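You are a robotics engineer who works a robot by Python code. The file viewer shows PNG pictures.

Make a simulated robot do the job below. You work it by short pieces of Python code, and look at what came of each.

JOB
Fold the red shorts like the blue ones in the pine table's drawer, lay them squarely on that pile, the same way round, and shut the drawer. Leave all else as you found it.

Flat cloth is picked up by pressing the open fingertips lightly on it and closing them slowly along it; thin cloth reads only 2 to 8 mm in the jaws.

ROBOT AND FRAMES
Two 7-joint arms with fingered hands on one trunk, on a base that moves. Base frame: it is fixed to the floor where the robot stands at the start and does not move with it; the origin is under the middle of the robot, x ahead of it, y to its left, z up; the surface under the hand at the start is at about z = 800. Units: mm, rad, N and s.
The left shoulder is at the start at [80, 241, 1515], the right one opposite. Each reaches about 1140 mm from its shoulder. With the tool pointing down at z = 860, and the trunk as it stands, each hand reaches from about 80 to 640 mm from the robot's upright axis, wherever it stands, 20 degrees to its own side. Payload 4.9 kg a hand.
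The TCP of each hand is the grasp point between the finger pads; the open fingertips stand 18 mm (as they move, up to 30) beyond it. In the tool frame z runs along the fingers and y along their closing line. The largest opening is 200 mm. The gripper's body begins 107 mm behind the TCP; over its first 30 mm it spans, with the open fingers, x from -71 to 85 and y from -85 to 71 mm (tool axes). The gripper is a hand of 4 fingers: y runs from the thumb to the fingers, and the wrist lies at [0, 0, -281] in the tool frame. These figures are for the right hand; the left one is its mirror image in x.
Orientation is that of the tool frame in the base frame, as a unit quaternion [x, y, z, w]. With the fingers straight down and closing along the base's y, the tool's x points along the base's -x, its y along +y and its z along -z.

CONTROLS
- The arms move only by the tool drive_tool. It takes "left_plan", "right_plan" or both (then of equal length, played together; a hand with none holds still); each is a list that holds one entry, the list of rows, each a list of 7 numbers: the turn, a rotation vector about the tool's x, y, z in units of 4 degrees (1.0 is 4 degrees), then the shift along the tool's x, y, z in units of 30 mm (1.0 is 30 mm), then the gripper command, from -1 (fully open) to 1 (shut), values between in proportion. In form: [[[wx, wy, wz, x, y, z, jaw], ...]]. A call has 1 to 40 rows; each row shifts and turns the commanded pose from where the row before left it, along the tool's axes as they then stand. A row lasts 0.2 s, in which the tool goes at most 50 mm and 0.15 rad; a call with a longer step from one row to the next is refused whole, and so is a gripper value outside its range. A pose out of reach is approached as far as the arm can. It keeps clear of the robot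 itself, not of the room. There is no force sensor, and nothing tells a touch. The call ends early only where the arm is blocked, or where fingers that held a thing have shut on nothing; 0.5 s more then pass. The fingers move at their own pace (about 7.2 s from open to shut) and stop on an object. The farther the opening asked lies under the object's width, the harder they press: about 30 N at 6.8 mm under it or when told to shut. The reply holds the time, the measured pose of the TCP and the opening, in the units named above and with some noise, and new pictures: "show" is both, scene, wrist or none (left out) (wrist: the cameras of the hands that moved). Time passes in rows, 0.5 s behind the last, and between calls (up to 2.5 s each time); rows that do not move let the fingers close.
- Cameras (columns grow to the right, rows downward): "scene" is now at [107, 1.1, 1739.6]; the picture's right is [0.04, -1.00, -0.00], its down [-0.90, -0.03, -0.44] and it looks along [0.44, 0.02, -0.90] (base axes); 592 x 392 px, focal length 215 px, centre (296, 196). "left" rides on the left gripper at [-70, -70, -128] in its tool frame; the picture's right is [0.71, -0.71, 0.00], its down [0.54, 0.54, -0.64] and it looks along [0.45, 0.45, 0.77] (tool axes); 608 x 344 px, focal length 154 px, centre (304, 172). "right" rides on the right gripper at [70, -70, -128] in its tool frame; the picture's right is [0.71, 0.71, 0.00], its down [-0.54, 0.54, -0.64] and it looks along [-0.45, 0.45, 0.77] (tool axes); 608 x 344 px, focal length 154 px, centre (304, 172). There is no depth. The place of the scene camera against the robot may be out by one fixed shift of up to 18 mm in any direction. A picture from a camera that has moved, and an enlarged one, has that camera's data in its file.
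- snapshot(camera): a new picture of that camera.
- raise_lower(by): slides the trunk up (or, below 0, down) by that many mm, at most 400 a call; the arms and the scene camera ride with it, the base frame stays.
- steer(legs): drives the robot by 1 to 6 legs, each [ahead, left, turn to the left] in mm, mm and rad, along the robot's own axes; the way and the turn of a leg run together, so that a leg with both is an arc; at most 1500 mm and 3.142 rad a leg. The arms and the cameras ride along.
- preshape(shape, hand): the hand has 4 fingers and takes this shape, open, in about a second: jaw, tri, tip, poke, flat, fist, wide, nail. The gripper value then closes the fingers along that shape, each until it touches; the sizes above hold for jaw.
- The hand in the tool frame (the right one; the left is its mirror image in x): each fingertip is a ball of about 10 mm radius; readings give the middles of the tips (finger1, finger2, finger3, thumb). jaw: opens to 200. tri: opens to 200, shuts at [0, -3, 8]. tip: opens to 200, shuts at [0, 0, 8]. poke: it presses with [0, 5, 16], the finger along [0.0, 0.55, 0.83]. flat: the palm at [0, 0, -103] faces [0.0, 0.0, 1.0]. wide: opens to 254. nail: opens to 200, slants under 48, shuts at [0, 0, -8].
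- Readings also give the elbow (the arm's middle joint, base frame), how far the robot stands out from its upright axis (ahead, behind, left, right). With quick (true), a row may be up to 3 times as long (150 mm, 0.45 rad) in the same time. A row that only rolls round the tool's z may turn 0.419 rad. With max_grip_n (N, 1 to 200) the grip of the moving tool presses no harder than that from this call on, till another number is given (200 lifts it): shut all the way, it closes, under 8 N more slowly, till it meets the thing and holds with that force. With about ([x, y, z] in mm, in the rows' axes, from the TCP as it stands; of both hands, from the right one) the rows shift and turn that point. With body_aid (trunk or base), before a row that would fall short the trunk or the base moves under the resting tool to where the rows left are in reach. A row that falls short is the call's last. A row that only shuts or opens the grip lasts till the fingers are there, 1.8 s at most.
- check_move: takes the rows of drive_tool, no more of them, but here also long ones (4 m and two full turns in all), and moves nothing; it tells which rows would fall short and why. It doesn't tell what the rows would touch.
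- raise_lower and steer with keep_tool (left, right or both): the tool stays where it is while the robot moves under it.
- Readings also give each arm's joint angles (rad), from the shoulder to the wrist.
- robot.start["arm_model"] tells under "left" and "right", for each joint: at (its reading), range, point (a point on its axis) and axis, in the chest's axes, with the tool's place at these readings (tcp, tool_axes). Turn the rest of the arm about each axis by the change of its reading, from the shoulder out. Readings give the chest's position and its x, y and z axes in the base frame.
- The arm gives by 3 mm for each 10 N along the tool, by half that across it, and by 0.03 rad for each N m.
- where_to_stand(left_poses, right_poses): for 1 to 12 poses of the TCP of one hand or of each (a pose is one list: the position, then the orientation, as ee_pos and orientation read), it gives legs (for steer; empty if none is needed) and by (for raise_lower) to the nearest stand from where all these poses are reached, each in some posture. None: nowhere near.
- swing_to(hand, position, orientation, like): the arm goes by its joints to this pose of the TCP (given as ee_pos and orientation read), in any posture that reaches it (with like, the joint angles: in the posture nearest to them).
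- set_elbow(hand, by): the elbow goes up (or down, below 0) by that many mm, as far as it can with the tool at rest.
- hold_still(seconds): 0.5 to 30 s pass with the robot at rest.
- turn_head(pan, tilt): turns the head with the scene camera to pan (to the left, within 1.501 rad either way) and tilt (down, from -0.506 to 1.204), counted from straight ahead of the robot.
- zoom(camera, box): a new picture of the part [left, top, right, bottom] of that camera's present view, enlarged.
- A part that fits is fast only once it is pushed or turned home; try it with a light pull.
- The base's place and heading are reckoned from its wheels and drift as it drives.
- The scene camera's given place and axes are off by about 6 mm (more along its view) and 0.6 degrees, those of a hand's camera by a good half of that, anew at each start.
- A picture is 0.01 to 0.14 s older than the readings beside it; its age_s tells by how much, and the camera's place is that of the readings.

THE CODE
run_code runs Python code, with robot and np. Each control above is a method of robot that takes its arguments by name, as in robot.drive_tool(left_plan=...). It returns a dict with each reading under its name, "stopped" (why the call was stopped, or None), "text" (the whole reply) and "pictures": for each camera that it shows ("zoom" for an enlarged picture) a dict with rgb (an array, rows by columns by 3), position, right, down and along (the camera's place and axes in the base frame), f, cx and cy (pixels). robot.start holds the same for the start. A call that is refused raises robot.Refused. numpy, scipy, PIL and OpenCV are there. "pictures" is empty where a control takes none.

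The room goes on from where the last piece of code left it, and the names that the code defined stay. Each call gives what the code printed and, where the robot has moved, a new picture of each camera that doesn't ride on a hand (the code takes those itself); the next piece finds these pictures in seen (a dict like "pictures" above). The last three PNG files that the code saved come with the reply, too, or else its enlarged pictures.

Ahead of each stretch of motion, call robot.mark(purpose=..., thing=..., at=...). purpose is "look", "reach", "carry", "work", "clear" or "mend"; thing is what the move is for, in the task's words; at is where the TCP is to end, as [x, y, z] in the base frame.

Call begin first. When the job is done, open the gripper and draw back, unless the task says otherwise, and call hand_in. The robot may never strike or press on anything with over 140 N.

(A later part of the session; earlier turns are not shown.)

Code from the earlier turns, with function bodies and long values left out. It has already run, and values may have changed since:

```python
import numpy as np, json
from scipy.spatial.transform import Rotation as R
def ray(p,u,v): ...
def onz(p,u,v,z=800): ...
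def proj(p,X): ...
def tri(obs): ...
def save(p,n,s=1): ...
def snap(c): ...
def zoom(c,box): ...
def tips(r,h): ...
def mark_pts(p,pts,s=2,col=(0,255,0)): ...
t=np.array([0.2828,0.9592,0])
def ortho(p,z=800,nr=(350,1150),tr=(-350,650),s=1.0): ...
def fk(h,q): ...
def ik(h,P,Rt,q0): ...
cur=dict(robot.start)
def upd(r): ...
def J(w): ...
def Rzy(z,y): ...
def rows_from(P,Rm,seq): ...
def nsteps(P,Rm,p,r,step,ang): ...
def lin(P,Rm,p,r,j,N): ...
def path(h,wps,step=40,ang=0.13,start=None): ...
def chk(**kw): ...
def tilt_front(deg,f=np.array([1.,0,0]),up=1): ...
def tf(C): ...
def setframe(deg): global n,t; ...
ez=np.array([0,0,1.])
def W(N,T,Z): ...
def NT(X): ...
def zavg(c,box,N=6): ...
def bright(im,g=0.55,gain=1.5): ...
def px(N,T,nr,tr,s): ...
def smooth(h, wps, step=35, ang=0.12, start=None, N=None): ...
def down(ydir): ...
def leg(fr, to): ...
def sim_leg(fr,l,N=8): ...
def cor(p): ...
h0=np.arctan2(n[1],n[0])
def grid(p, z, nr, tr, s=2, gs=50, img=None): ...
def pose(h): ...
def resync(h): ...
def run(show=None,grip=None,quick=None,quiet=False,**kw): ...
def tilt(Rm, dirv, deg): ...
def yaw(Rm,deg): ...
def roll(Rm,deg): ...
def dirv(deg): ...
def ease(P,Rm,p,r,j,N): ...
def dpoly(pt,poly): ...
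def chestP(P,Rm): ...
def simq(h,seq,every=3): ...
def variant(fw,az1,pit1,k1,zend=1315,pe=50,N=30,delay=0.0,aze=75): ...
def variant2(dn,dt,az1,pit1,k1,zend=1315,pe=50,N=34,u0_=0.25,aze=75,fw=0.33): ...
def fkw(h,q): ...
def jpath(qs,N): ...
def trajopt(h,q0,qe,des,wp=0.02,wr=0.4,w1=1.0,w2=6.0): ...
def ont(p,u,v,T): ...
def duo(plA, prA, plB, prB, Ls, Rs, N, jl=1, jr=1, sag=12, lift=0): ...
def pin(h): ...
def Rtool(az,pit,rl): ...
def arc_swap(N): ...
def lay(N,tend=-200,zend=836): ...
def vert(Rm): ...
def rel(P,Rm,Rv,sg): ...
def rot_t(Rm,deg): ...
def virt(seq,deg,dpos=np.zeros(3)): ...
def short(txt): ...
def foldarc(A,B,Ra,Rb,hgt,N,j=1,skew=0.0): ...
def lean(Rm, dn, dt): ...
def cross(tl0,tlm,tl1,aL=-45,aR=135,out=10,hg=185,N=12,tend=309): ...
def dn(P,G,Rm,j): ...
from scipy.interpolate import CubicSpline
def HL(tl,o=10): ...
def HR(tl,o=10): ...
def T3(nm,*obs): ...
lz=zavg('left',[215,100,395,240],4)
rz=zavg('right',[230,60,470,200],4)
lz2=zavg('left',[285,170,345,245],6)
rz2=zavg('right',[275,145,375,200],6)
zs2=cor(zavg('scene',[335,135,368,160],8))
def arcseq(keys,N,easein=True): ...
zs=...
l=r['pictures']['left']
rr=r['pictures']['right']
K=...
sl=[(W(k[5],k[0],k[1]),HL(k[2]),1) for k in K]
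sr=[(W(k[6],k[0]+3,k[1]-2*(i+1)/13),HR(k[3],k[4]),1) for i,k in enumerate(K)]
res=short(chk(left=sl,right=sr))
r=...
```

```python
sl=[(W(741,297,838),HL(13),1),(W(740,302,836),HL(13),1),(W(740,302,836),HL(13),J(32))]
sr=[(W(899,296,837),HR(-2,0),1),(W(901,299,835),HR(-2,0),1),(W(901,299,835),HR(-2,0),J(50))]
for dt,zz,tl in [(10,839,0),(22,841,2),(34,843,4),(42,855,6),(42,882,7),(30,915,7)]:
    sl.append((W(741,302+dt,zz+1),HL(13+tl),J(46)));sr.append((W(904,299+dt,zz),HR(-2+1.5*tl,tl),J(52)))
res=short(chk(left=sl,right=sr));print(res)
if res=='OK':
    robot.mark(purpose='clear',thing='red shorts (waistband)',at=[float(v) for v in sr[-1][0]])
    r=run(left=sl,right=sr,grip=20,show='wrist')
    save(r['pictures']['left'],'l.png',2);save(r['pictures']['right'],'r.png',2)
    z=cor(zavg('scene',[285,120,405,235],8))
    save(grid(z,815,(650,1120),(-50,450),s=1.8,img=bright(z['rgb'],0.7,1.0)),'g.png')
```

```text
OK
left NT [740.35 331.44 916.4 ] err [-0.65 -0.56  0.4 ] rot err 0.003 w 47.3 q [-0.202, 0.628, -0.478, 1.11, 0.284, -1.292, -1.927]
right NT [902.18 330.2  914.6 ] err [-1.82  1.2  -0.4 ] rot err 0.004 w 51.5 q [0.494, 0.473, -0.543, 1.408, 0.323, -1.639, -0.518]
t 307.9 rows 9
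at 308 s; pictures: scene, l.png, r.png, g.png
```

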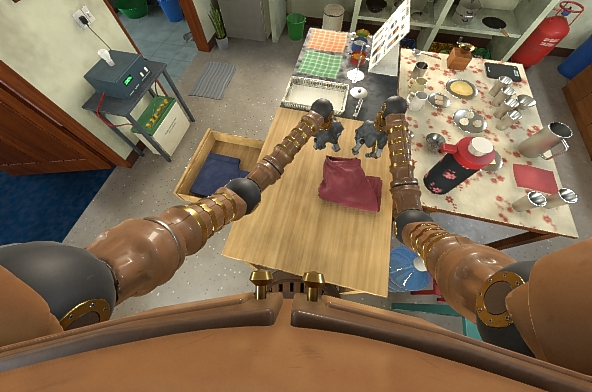

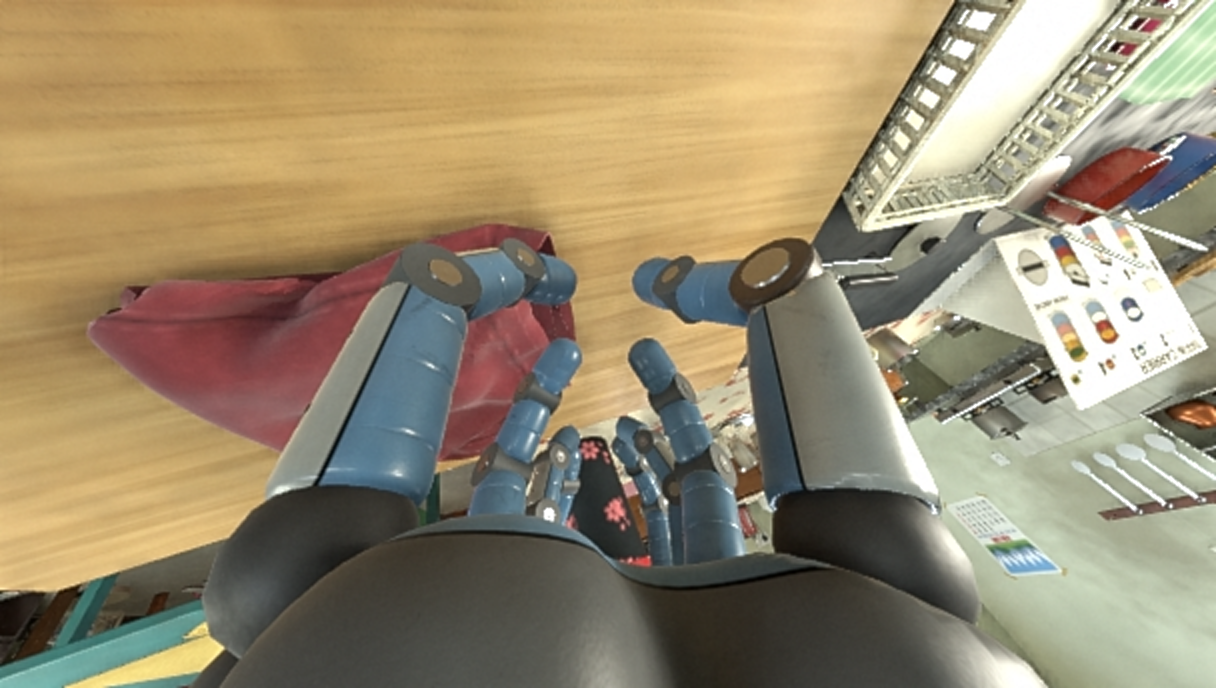

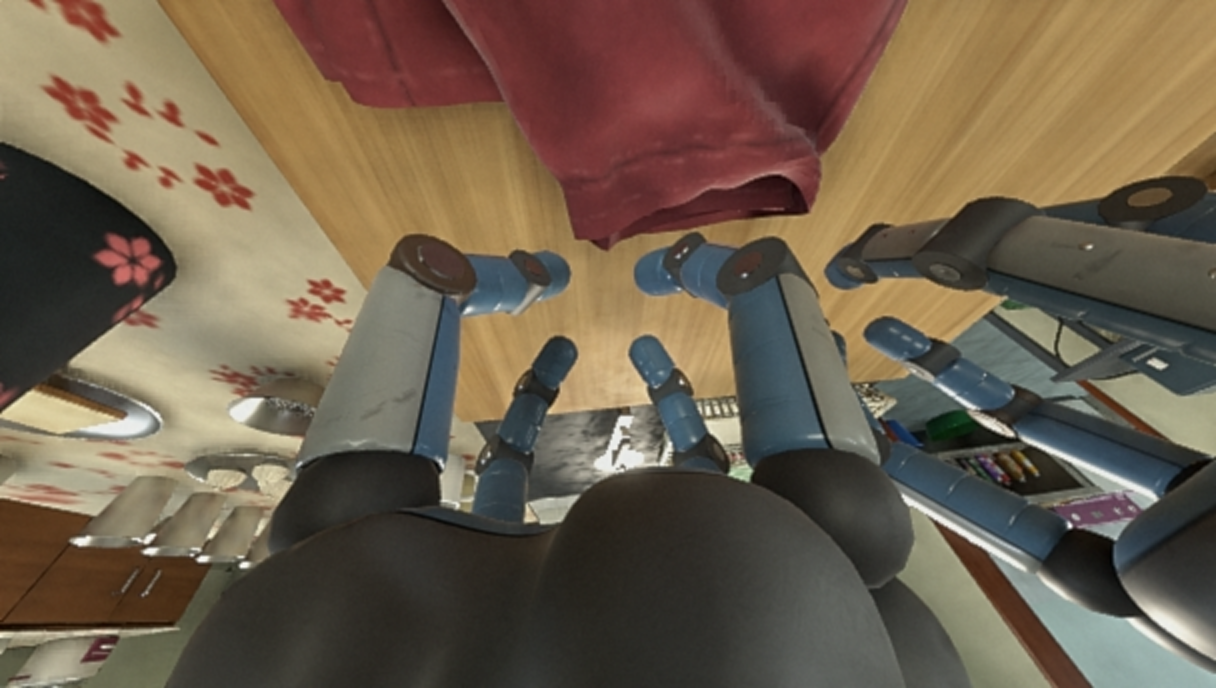

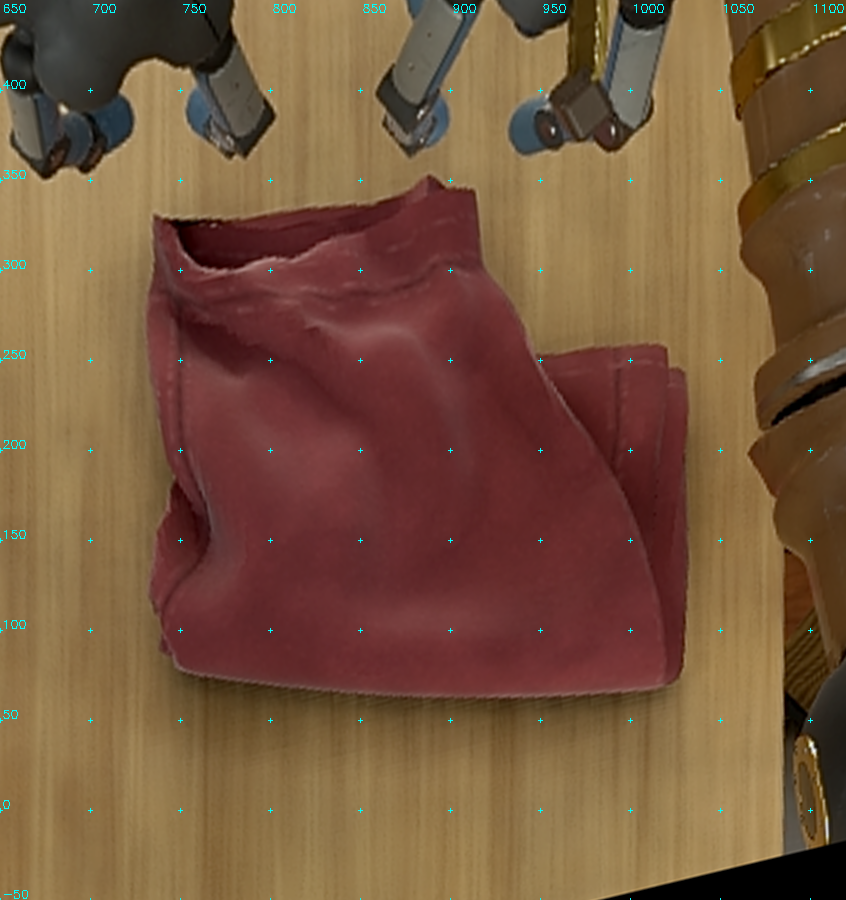

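```python
lz=zavg('left',[30,120,190,230],6);save(bright(lz['rgb'],0.5,1),'a.png',2)
zs=cor(zavg('scene',[312,150,388,216],10));save(bright(zs['rgb'],0.5,1),'c.png',2)
```

```text
at 308 s; pictures: a.png, c.png
```

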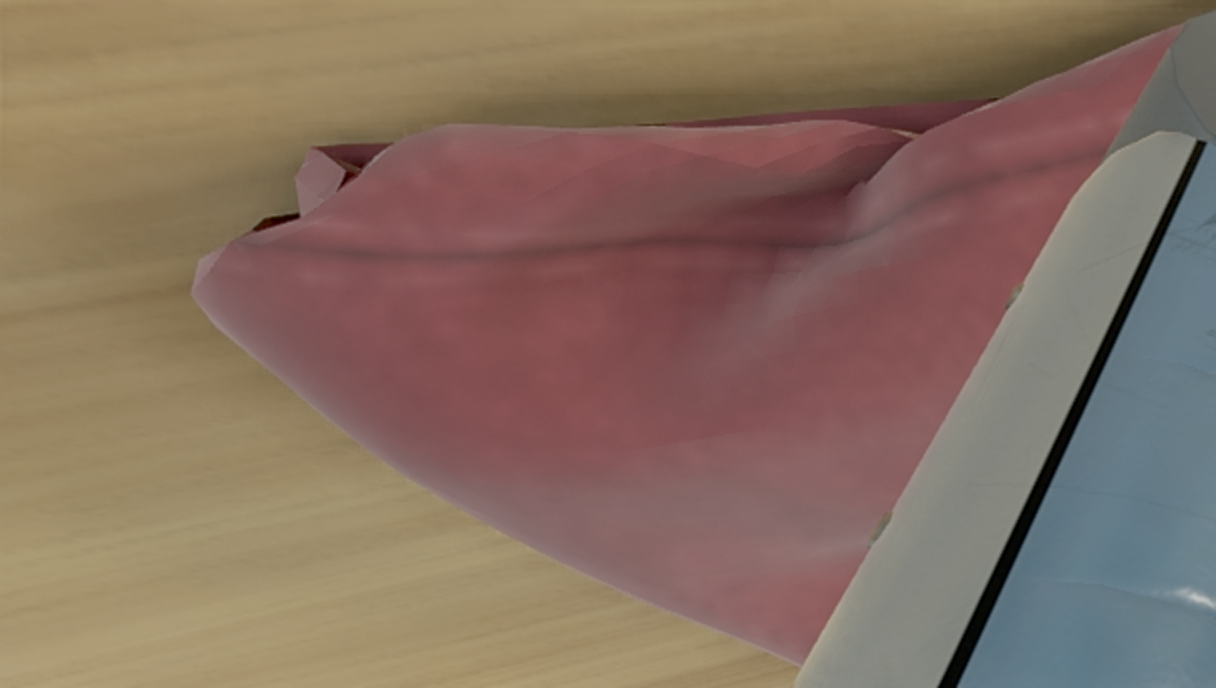

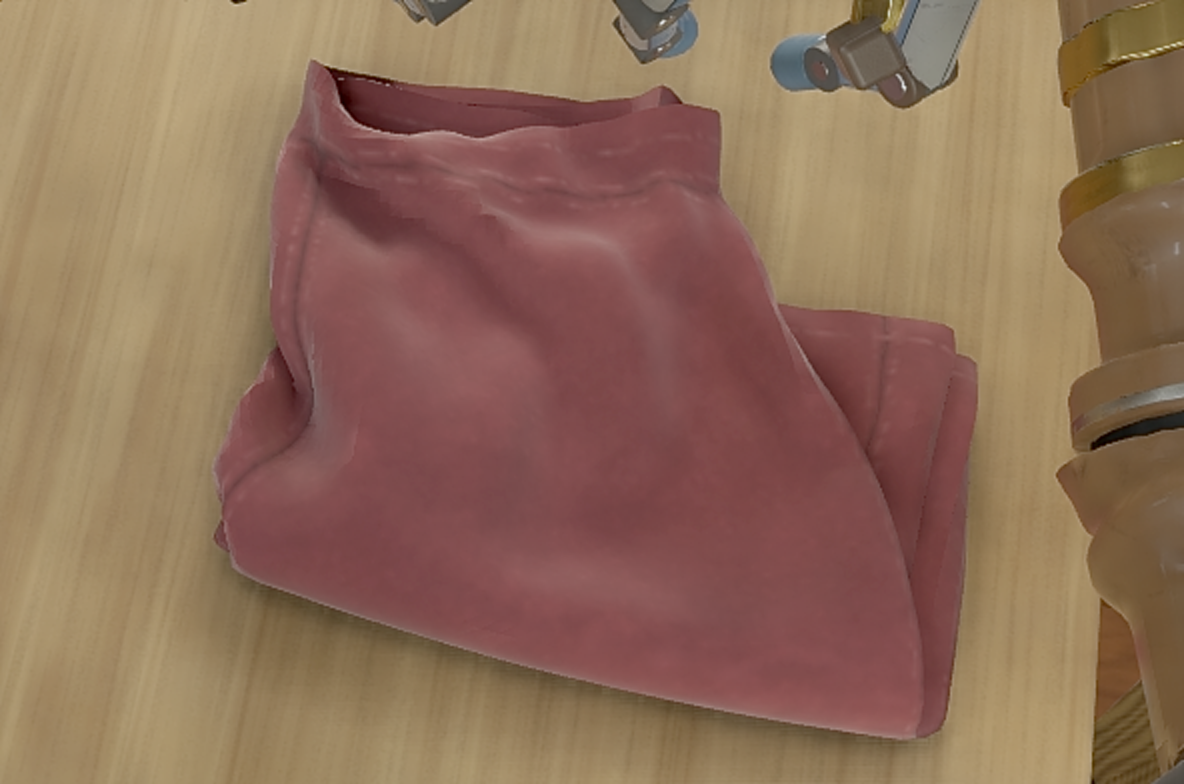

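```python
RLn=HL(3,0);RRn=HR(3,0)
gl0=W(782,90,819);gr0=W(962,84,819)
sl=smooth('left',[(gl0+ez*92+t*50,RLn,J(70)),(gl0+ez*72,RLn,J(70),25)],N=8)
sr=smooth('right',[(gr0+ez*92+t*50,RRn,J(70)),(gr0+ez*72,RRn,J(70),25)],N=8)
tl_=[(gl0,RLn,1),(W(782,200,930),HL(15,0),1),(W(782,330,1070),HL(25,0),1)];tr_=[(gr0,RRn,1),(W(962,194,930),HR(15,0),1),(W(962,324,1070),HR(25,0),1)]
res=short(chk(left=sl+tl_,right=sr+tr_));print(res)
if res=='OK':
    robot.mark(purpose='reach',thing='folded red shorts',at=[float(v) for v in gr0])
    r=run(left=sl,right=sr,show='wrist')
    save(r['pictures']['left'],'l.png',2);save(r['pictures']['right'],'r.png',2)
    lz=zavg('left',[240,70,420,200],4);save(bright(lz['rgb'],0.5,1),'a.png',2)
```

```text
OK
left NT [781.94  90.05 891.3 ] err [-0.06  0.05  0.3 ] rot err 0.003 w 70.9 q [-0.239, 0.346, -0.585, 1.546, 0.161, -1.789, -1.714]
right NT [960.5   86.08 890.4 ] err [-1.5   2.08 -0.6 ] rot err 0.002 w 68.9 q [0.726, -0.072, -0.552, 1.993, -0.04, -1.874, -0.775]
t 310.2 rows 8
at 310 s; pictures: scene, l.png, r.png, a.png
```

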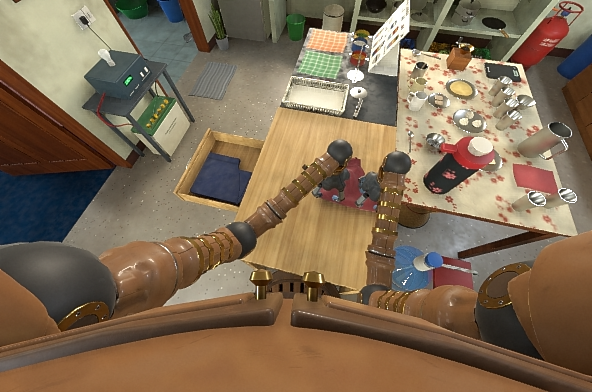

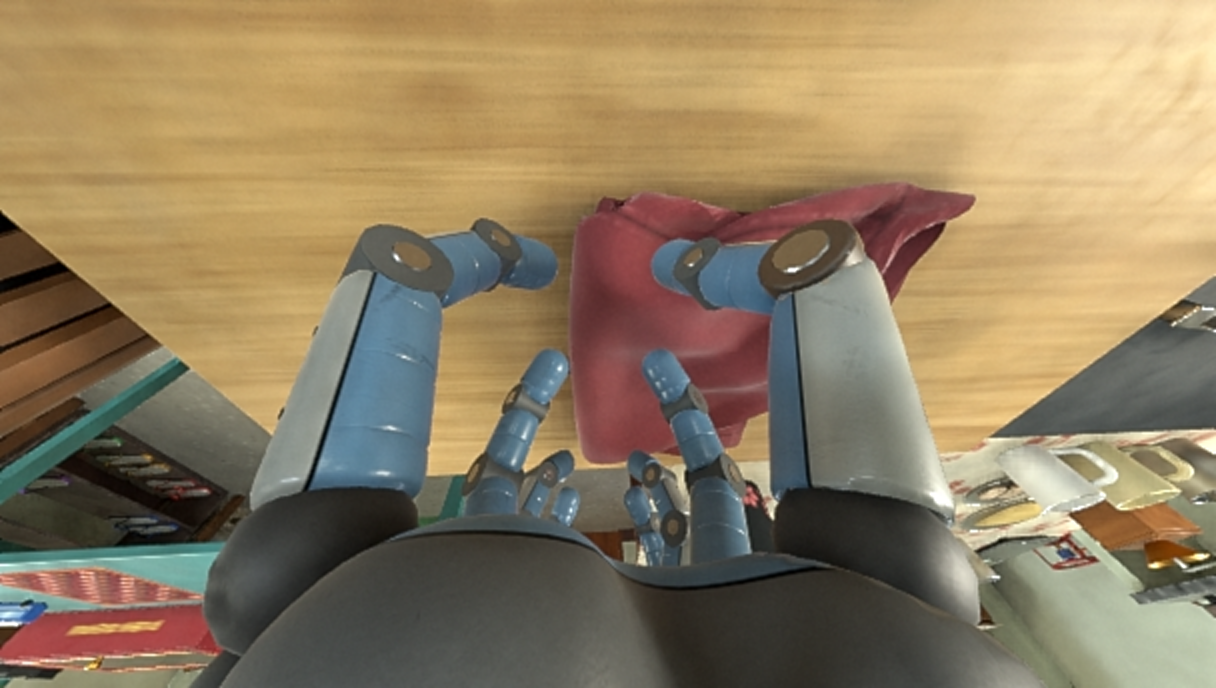

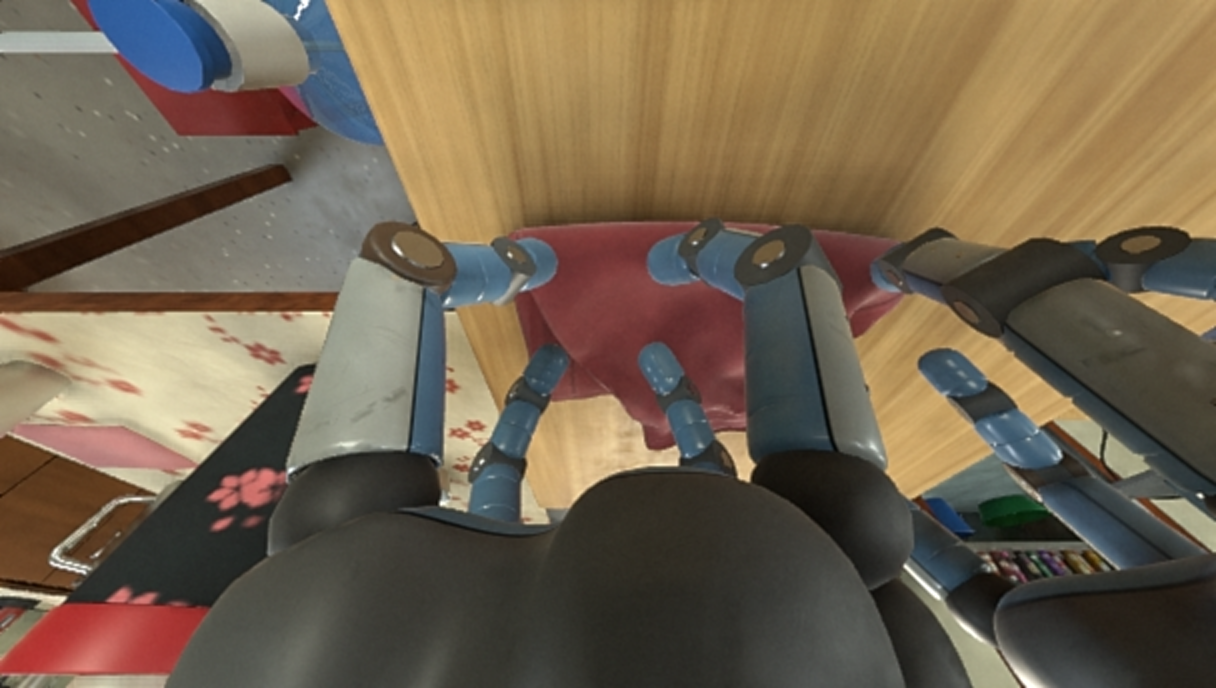

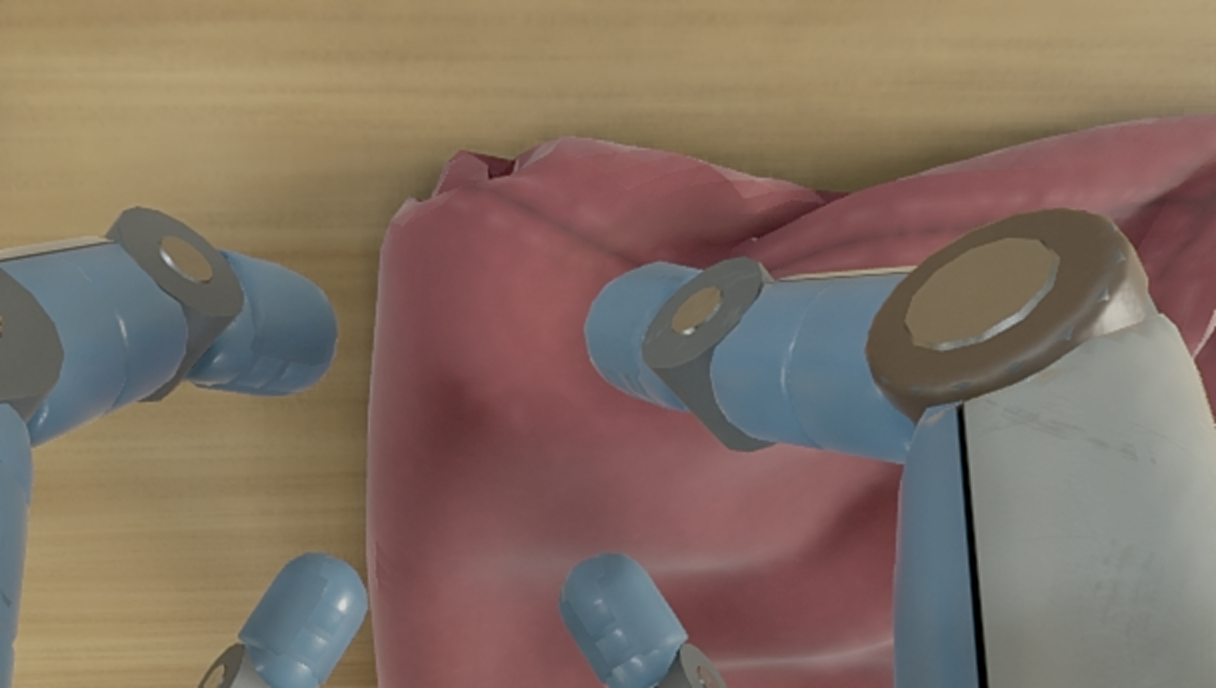

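```python
l=r['pictures']['left'];rr=r['pictures']['right']
for zz in (812,822): 
    print(zz,'L',[NT(onz(l,u/2,v/2,zz))[:2] for u,v in [(578,225),(571,280),(569,330),(573,400),(582,455)]])
    print(zz,'R',[NT(onz(rr,u/2,v/2,zz))[:2] for u,v in [(520,229),(580,224),(640,221),(800,228),(890,238)]])
print('inner nose',NT(onz(lz,440/2,185/2,815)),NT(onz(lz,460/2,152/2,812)))
```

```text
812 L [array([754.35,  73.87]), array([794.7 ,  66.23]), array([841.46,  61.04]), array([932.35,  57.99]), array([1039.25,   61.71])]
812 R [array([1018.02,   64.07]), array([977.95,  60.78]), array([938.66,  58.86]), array([832.18,  63.6 ]), array([768.13,  70.54])]
822 L [array([750.95,  74.29]), array([789.35,  67.01]), array([833.86,  62.08]), array([920.37,  59.17]), array([1022.12,   62.72])]
822 R [array([1015.12,   59.92]), array([977.04,  56.8 ]), array([939.7 ,  54.97]), array([838.51,  59.48]), array([777.64,  66.07])]
inner nose [744.04  86.3  815.  ] [737.48  91.28 812.  ]
at 310 s; pictures: none, as the robot has not moved
```

```python
gl0=W(784,88,819);gr0=W(962,80,819)
gl1=W(784,105,817.5);gr1=W(962,97,817.5)
PL,_=pose('left');PR,_=pose('right')
sl=dn(PL,gl0,RLn,J(80))+lin(gl0,RLn,gl1,RLn,1,12)+[(gl1,RLn,1)]*3
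sr=dn(PR,gr0,RRn,J(80))+lin(gr0,RRn,gr1,RRn,1,12)+[(gr1,RRn,1)]*3
d=ez*70+t*28
ul=[(gl1+d*u,HL(3+6*u,0),1) for u in (0.12,0.38,0.72,1)];ur=[(gr1+d*u,HR(3+6*u,0),1) for u in (0.12,0.38,0.72,1)]
res=short(chk(left=sl+ul,right=sr+ur));print(res)
if res=='OK':
    robot.mark(purpose='reach',thing='folded red shorts',at=[float(v) for v in gr1])
    r=run(left=sl,right=sr,grip=20)
    print(r['left_fingertips'],r['right_fingertips'])
    robot.mark(purpose='carry',thing='folded red shorts',at=[float(v) for v in W(293,45,765)])
    r=run(left=ul,right=ur,grip=20,show='wrist')
    print(r['left_fingertips'],r['right_fingertips'])
    lz=zavg('left',[215,70,455,230],4);save(bright(lz['rgb'],0.55,1),'a.png',2)
    rz=zavg('right',[200,70,480,230],4);save(bright(rz['rgb'],0.55,1),'b.png',2)
    zs=cor(zavg('scene',[300,135,400,220],6));save(bright(zs['rgb'],0.55,1),'c.png',2)
```

```text
OK
left NT [786.07 104.59 822.  ] err [ 2.07 -0.41  4.5 ] rot err 0.012 w 33.7 q [-0.257, 0.361, -0.59, 1.353, 0.168, -1.6, -1.73]
right NT [957.45  99.48 820.6 ] err [-4.55  2.48  3.1 ] rot err 0.012 w 14.9 q [0.709, -0.072, -0.531, 1.819, -0.03, -1.693, -0.773]
t 314.4 rows 19
[[-9.7, -2.7, 5.2], [5.0, 8.8, 6.6], [35.8, 2.4, 2.9], [0.4, -24.8, 6.2]] [[8.6, 8.7, 6.8], [1.9, 32.5, 3.9], [-26.1, 0.5, 4.3], [0.2, -2.9, 6.8]]
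left NT [785.57 132.57 887.8 ] err [ 1.57 -0.43  0.3 ] rot err 0.005 w 29.2 q [-0.239, 0.377, -0.597, 1.491, 0.117, -1.672, -1.723]
right NT [958.36 126.94 886.5 ] err [-3.64  1.94 -1.  ] rot err 0.002 w 12.1 q [0.688, -0.045, -0.529, 1.951, -0.03, -1.752, -0.756]
t 315.8 rows 4
[[-8.1, -3.5, 5.7], [6.2, 9.2, 6.6], [29.5, 0.9, 1.6], [0.1, -24.8, 6.2]] [[7.8, 10.0, 7.4], [0.5, 32.9, 4.0], [-22.4, -0.5, 3.4], [-0.2, -1.6, 6.7]]
at 316 s; pictures: scene, a.png, b.png, c.png
```

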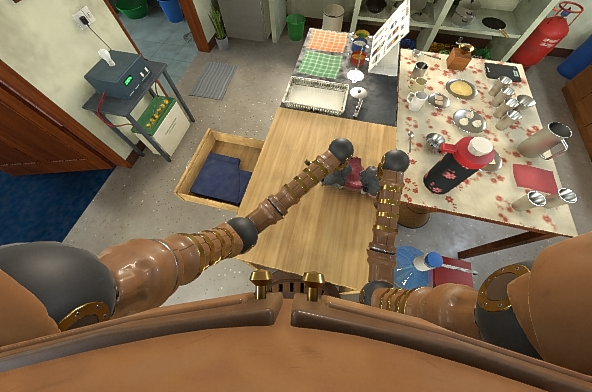

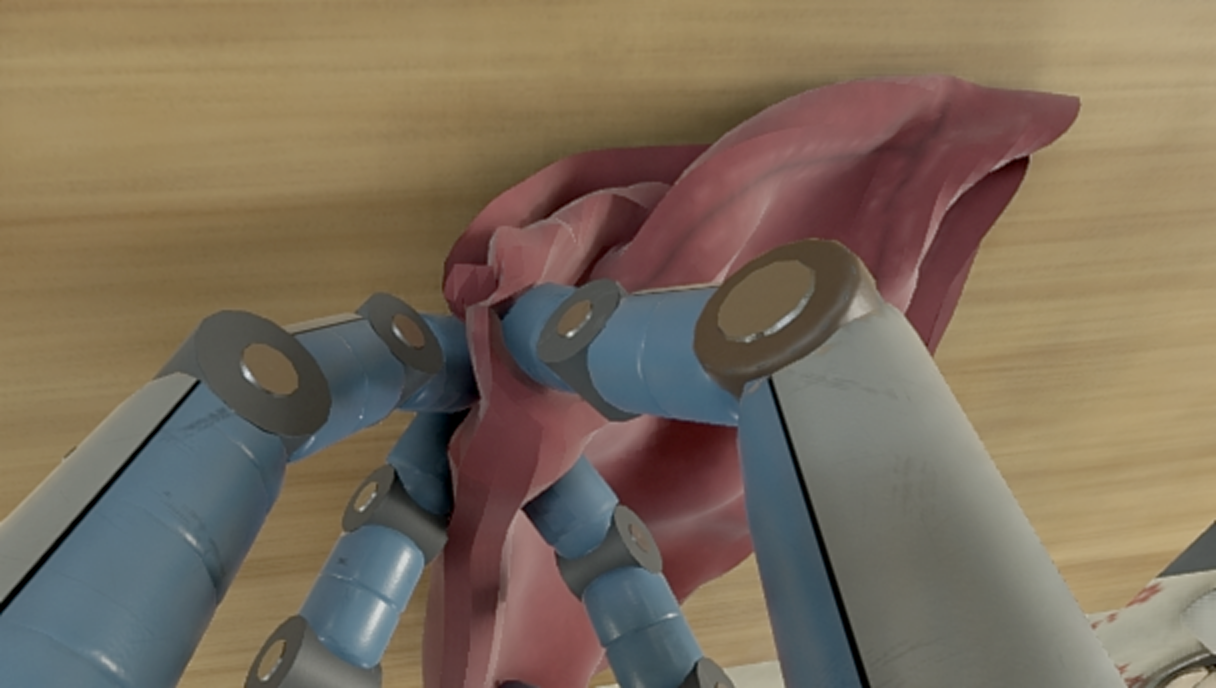

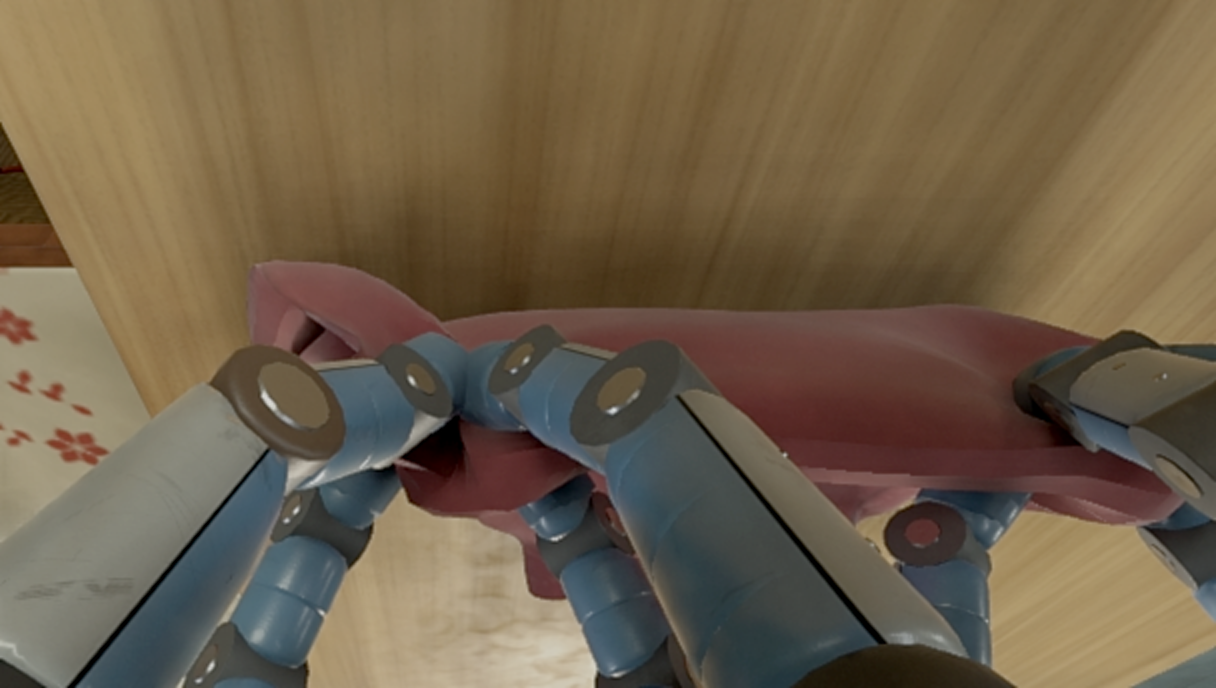

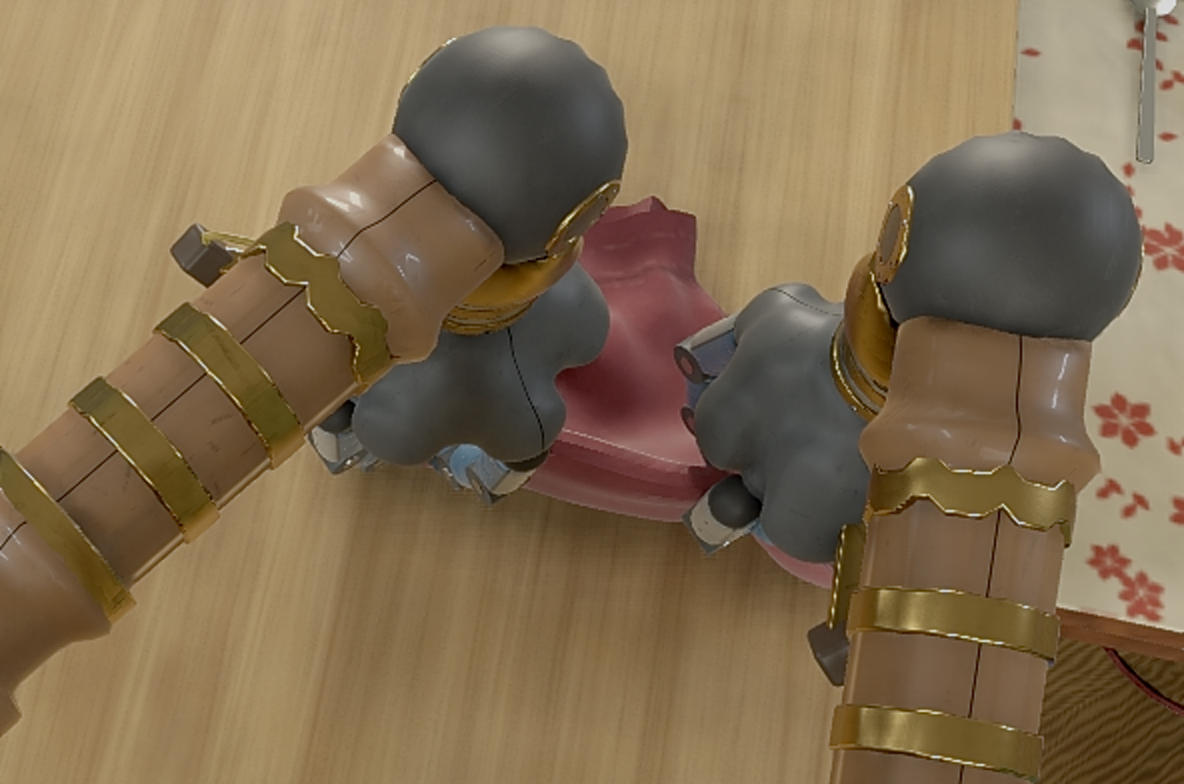

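```python
base=np.array([*cur['robot x, y, heading'][:2],0]);hd=cur['robot x, y, heading'][2]
S=W(205,-600,0);deg=np.degrees(h0+np.pi/2-hd);dpos=S-base
vl=virt([(W(123,312,1085),HL(25,0),1)],deg,dpos)[0];vr=virt([(W(301,304,1085),HR(25,0),1)],deg,dpos)[0]
print(NT(vl[0]),NT(vr[0]))
from scipy.interpolate import PchipInterpolator
PL,RLc=pose('left');PR,RRc=pose('right')
mid0=(PL+PR)/2;half0=(PR-PL)/2;mid1=(vl[0]+vr[0])/2
keys=np.array([NT(mid0),(873,200,965),(868,280,1045),(800,360,1085),NT(mid1)],float)
keys=np.array([mid0]+[W(*k) for k in keys[1:-1]]+[mid1])
ds=np.r_[0,np.cumsum(np.linalg.norm(np.diff(keys,axis=0),axis=1))];f=PchipInterpolator(ds,keys)
N=22;sl=[];sr=[]
for k in range(1,N+1):
    u=k/N;s_=(0.45*u+0.55*u*u*(3-2*u))*ds[-1]
    m=f(min(s_,ds[-1]));yw=-deg*np.clip((s_-ds[2])/(ds[-1]-ds[2]),0,1);Q=R.from_rotvec(ez*np.radians(yw)).as_matrix()
    tl=np.interp(s_,[0,ds[2]],[9,25])
    sl.append((m-Q@half0,Q@HL(tl,0),1));sr.append((m+Q@half0,Q@HR(tl,0),1))
print(np.linalg.norm(sl[-1][0]-vl[0]),np.linalg.norm(sr[-1][0]-vr[0]),ds[-1])
lay_l=[(W(120,tt,zz),HL(tl,0),1) for tt,zz,tl in [(312,980,25),(200,870,25),(50,765,25)]]
lay_r=[(W(298,tt-8,zz),HR(tl,0),1) for tt,zz,tl in [(312,980,25),(200,870,25),(50,765,25)]]
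res=short(chk(left=sl+virt(lay_l,deg,dpos),right=sr+virt(lay_r,deg,dpos)));print(res)
if res=='OK':
    robot.mark(purpose='carry',thing='folded red shorts',at=[float(v) for v in W(293,45,765)])
    r=run(left=sl,right=sr,grip=20,show='wrist')
    save(r['pictures']['left'],'l.png',2);save(r['pictures']['right'],'r.png',2)
    zs=cor(zavg('scene',[230,60,370,190],4));save(bright(zs['rgb'],0.6,1),'c.png',2)
```

```text
[ 506.14  406.01 1085.  ] [ 682.38  432.28 1085.  ]
2.842170943040401e-14 2.842170943040401e-14 544.7834824611772
OK
left NT [ 506.17  406.14 1083.7 ] err [ 0.03  0.13 -1.3 ] rot err 0.011 w 26.5 q [0.021, 0.778, -0.433, 1.251, 0.161, -1.557, -1.976]
right NT [ 676.73  433.5  1083.7 ] err [-5.65  1.21 -1.3 ] rot err 0.005 w 6.5 q [0.141, 0.789, -0.604, 1.299, 0.244, -1.562, -0.328]
t 320.8 rows 22
at 322 s; pictures: scene, l.png, r.png, c.png
```

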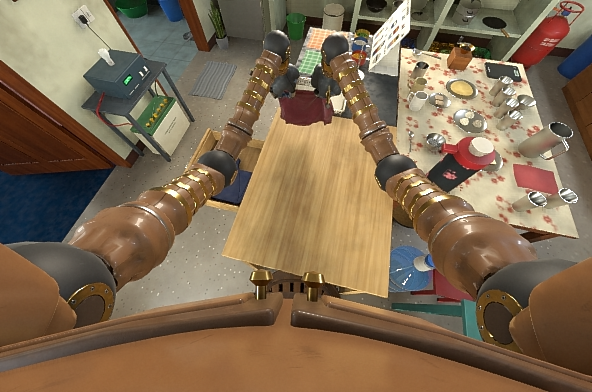

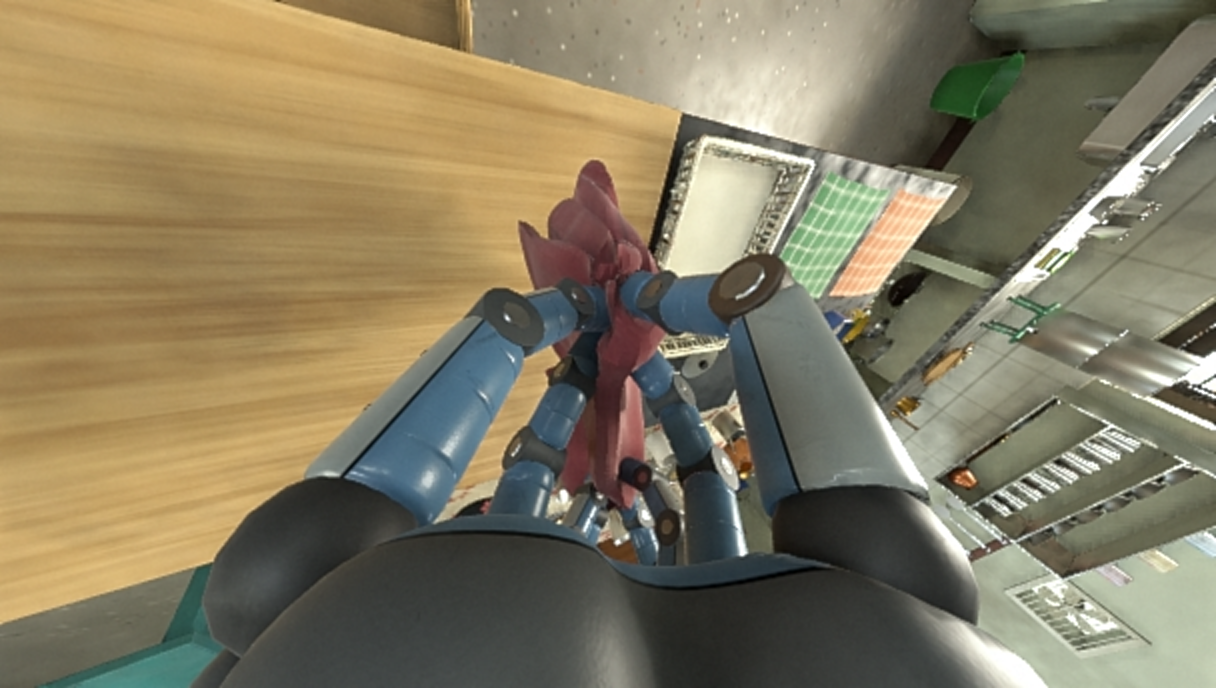

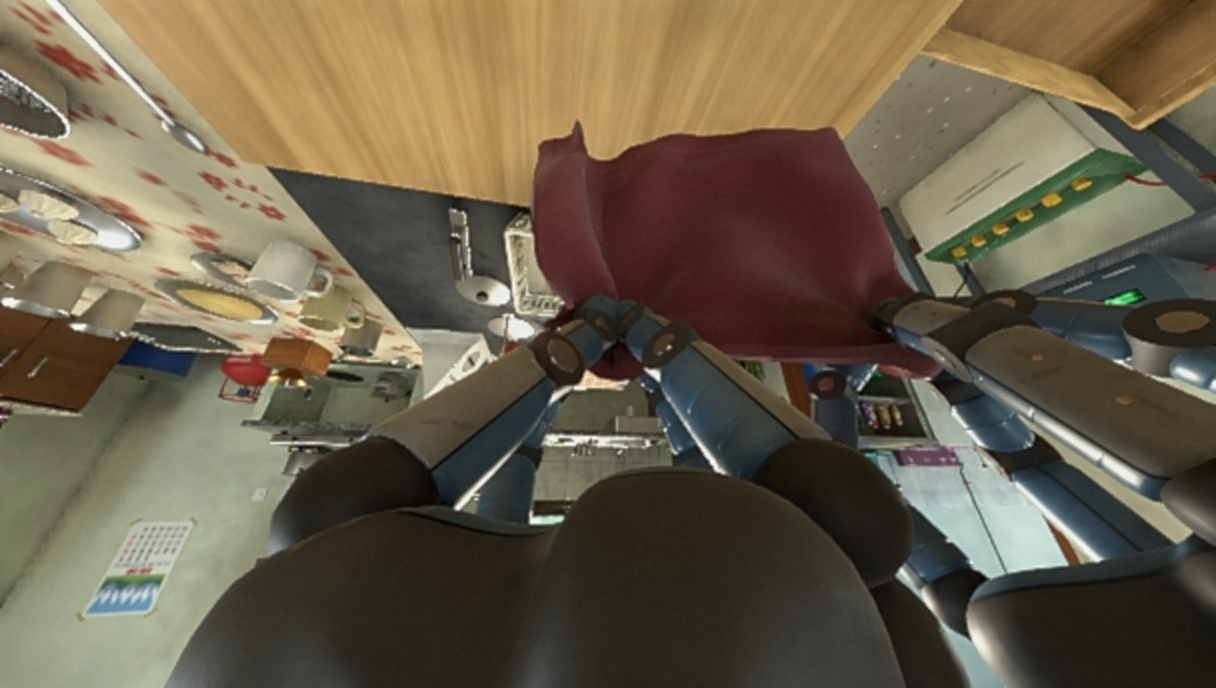

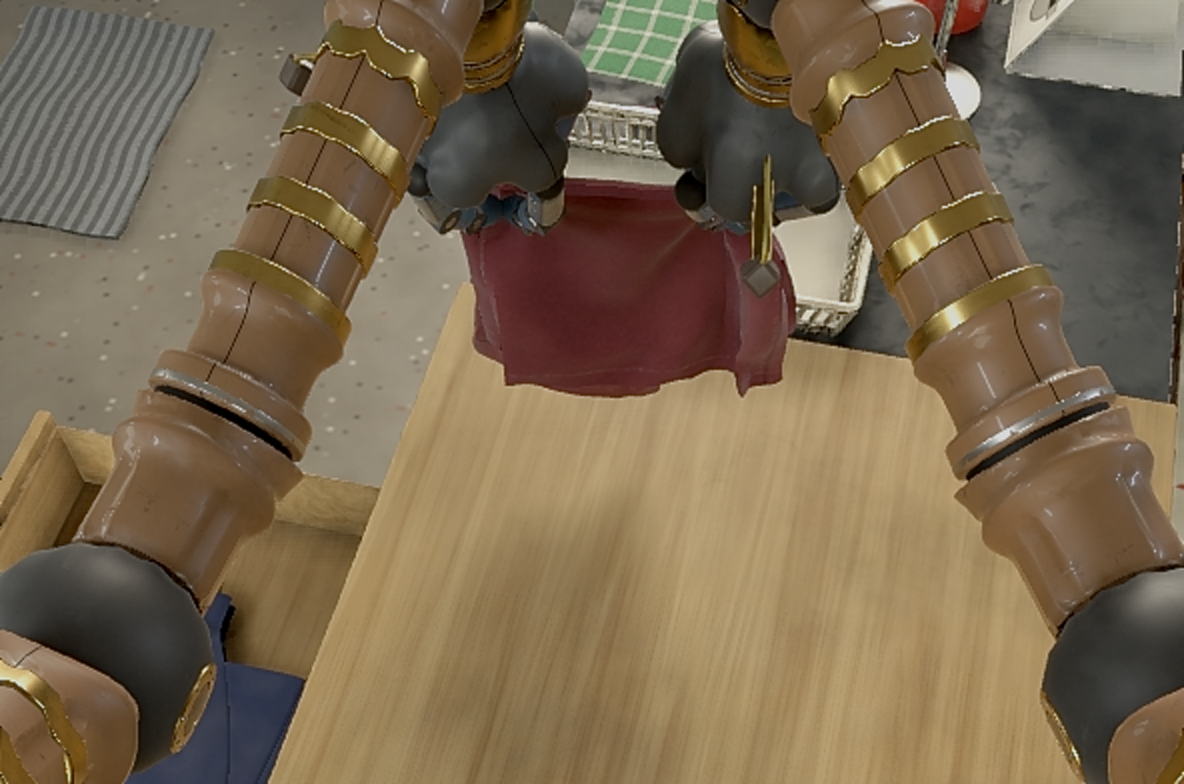

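```python
l=r['pictures']['left'];rr=r['pictures']['right']
rz=zavg('right',[250,45,450,190],3);save(bright(rz['rgb'],0.5,1),'a.png',2)
lz=zavg('left',[240,65,360,175],3);save(bright(lz['rgb'],0.5,1),'b.png',2)
zs2=cor(zavg('scene',[274,88,340,132],5));save(bright(zs2['rgb'],0.5,1),'c.png',2)
T3('inner hem corner',(rr,833,128),(zs,506,384),(l,519,222))
T3('ridge tip',(rr,577,120),(zs,742,396))
T3('outer hem corner',(rr,539,145),(zs,781,380))
print(cur['left_gripper_width'],cur['right_gripper_width'])
```

```text
inner hem corner [504.   398.95 909.82] [[2.4, 0.5], [1.9, 1.8], [1.1, -0.3]]
ridge tip [698.48 424.08 921.91] [[1.4, 0.1], [1.2, 0.1]]
outer hem corner [725.77 443.17 927.89] [[0.5, -0.2], [0.5, -0.1]]
26.5 6.5
at 322 s; pictures: a.png, b.png, c.png
```

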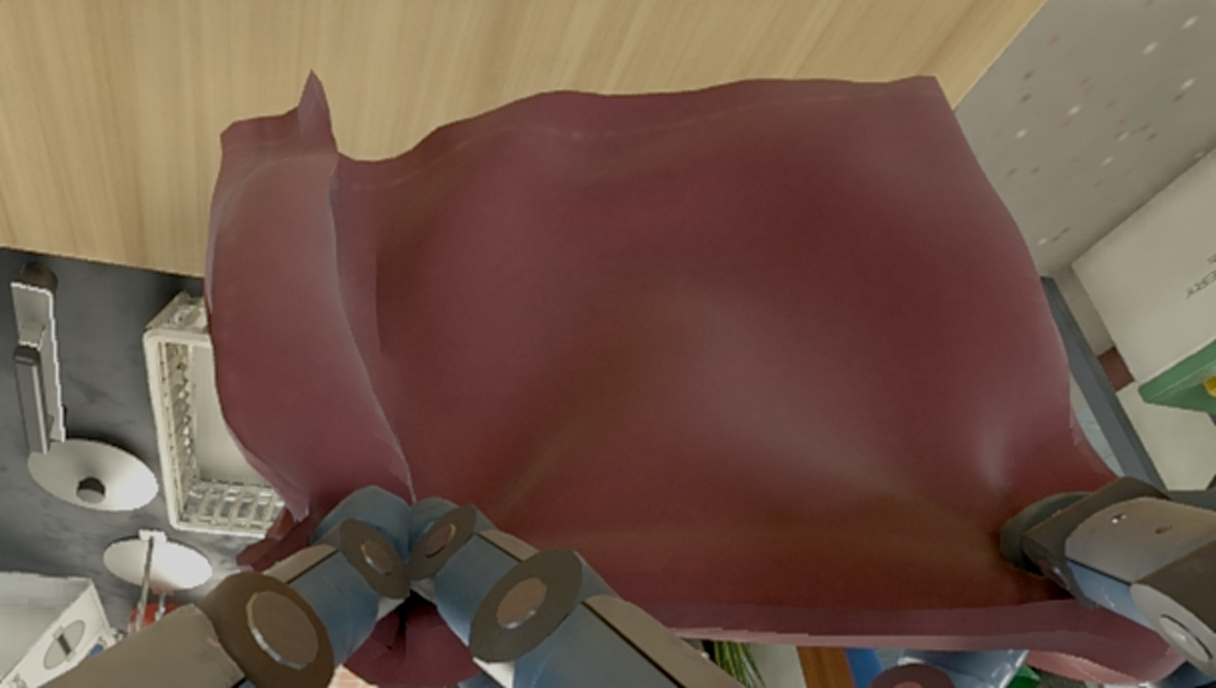

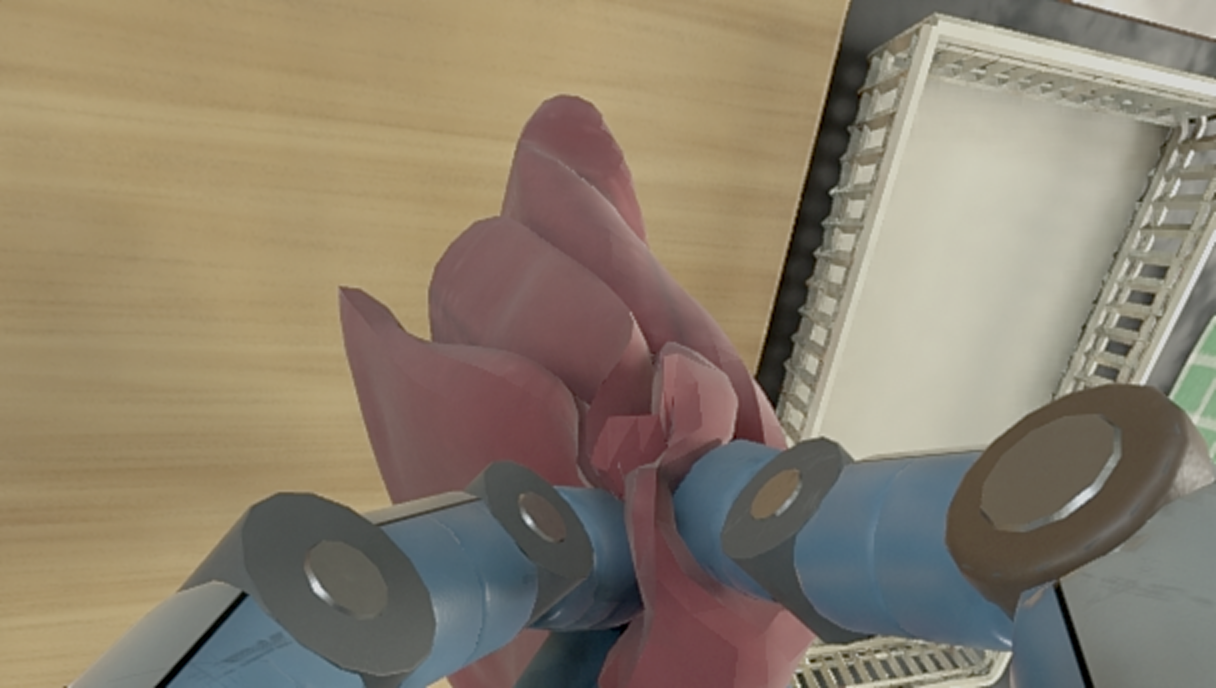

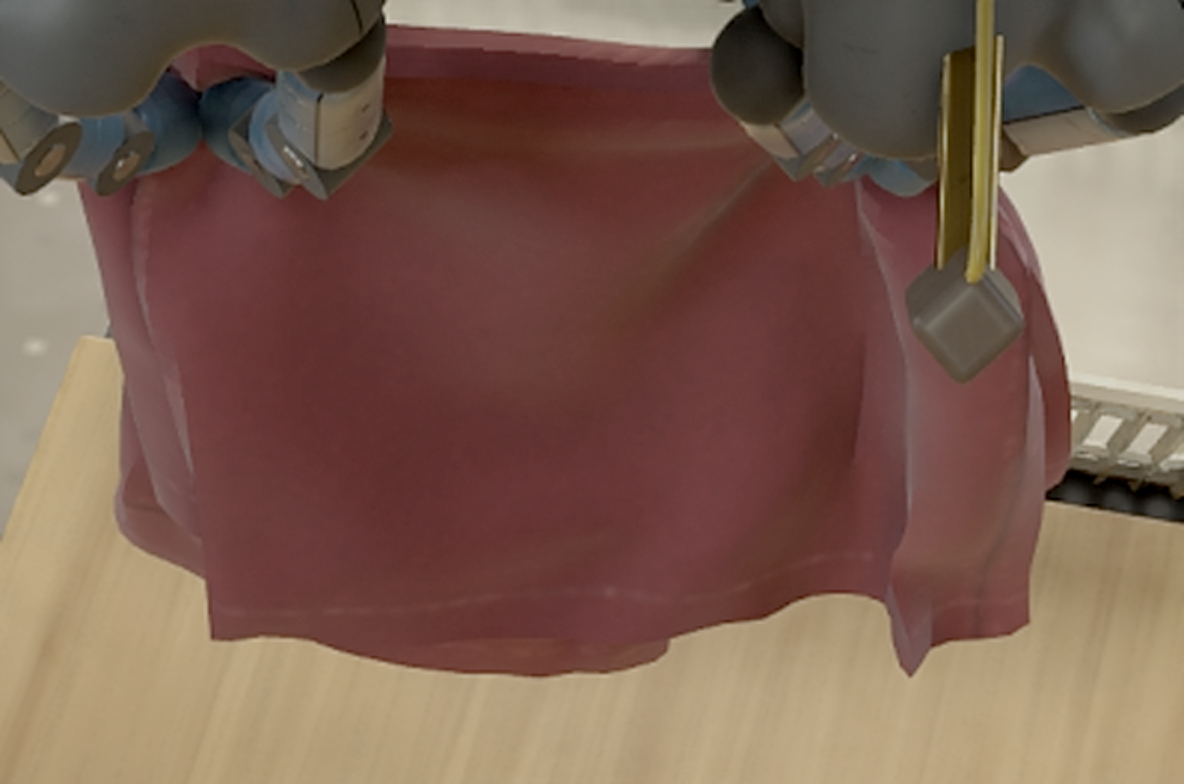

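```python
T3('waist centre corner',(lz,565,97),(zs2,120,520))
p0=cur['robot x, y, heading'];p1=[*W(590,-600,0)[:2],h0+np.pi/2];p2=[*W(205,-600,0)[:2],h0+np.pi/2]
lgs=[leg(p0,p1),leg(p1,p2)];print(lgs)
robot.mark(purpose='carry',thing='folded red shorts',at=[float(v) for v in W(293,45,765)])
r=upd(robot.steer(legs=lgs))
print(r['stopped']);print(r['text'].split('head pan, tilt')[1])
resync('left');resync('right')
print(NT(np.array([*cur['robot x, y, heading'][:2],0])),np.degrees(cur['robot x, y, heading'][2]-h0))
print(NT(pose('left')[0]),NT(pose('right')[0]),cur['left_gripper_width'],cur['right_gripper_width'])
l=snap('left');rr=snap('right')
save(l,'l.png',2);save(rr,'r.png',2)
zs=cor(zavg('scene',[235,75,365,200],5));save(bright(zs['rgb'],0.6,1),'c.png',2)
```

```text
waist centre corner [452.6  466.86 881.23] [[-0.1, -0.3], [0.3, -0.1]]
[[-109.71639295978413, 183.1509096373685, -0.19290964604413974], [-8.526512829121202e-14, 384.99999999999994, 0.0]]
None
: [0.037, 1.115]
[ 205.79 -609.15    0.  ] 90.45318933577155
[ 123.71  304.05 1083.7 ] [ 296.26  298.88 1083.4 ] 26.5 6.5
at 328 s; pictures: scene, l.png, r.png, c.png
```

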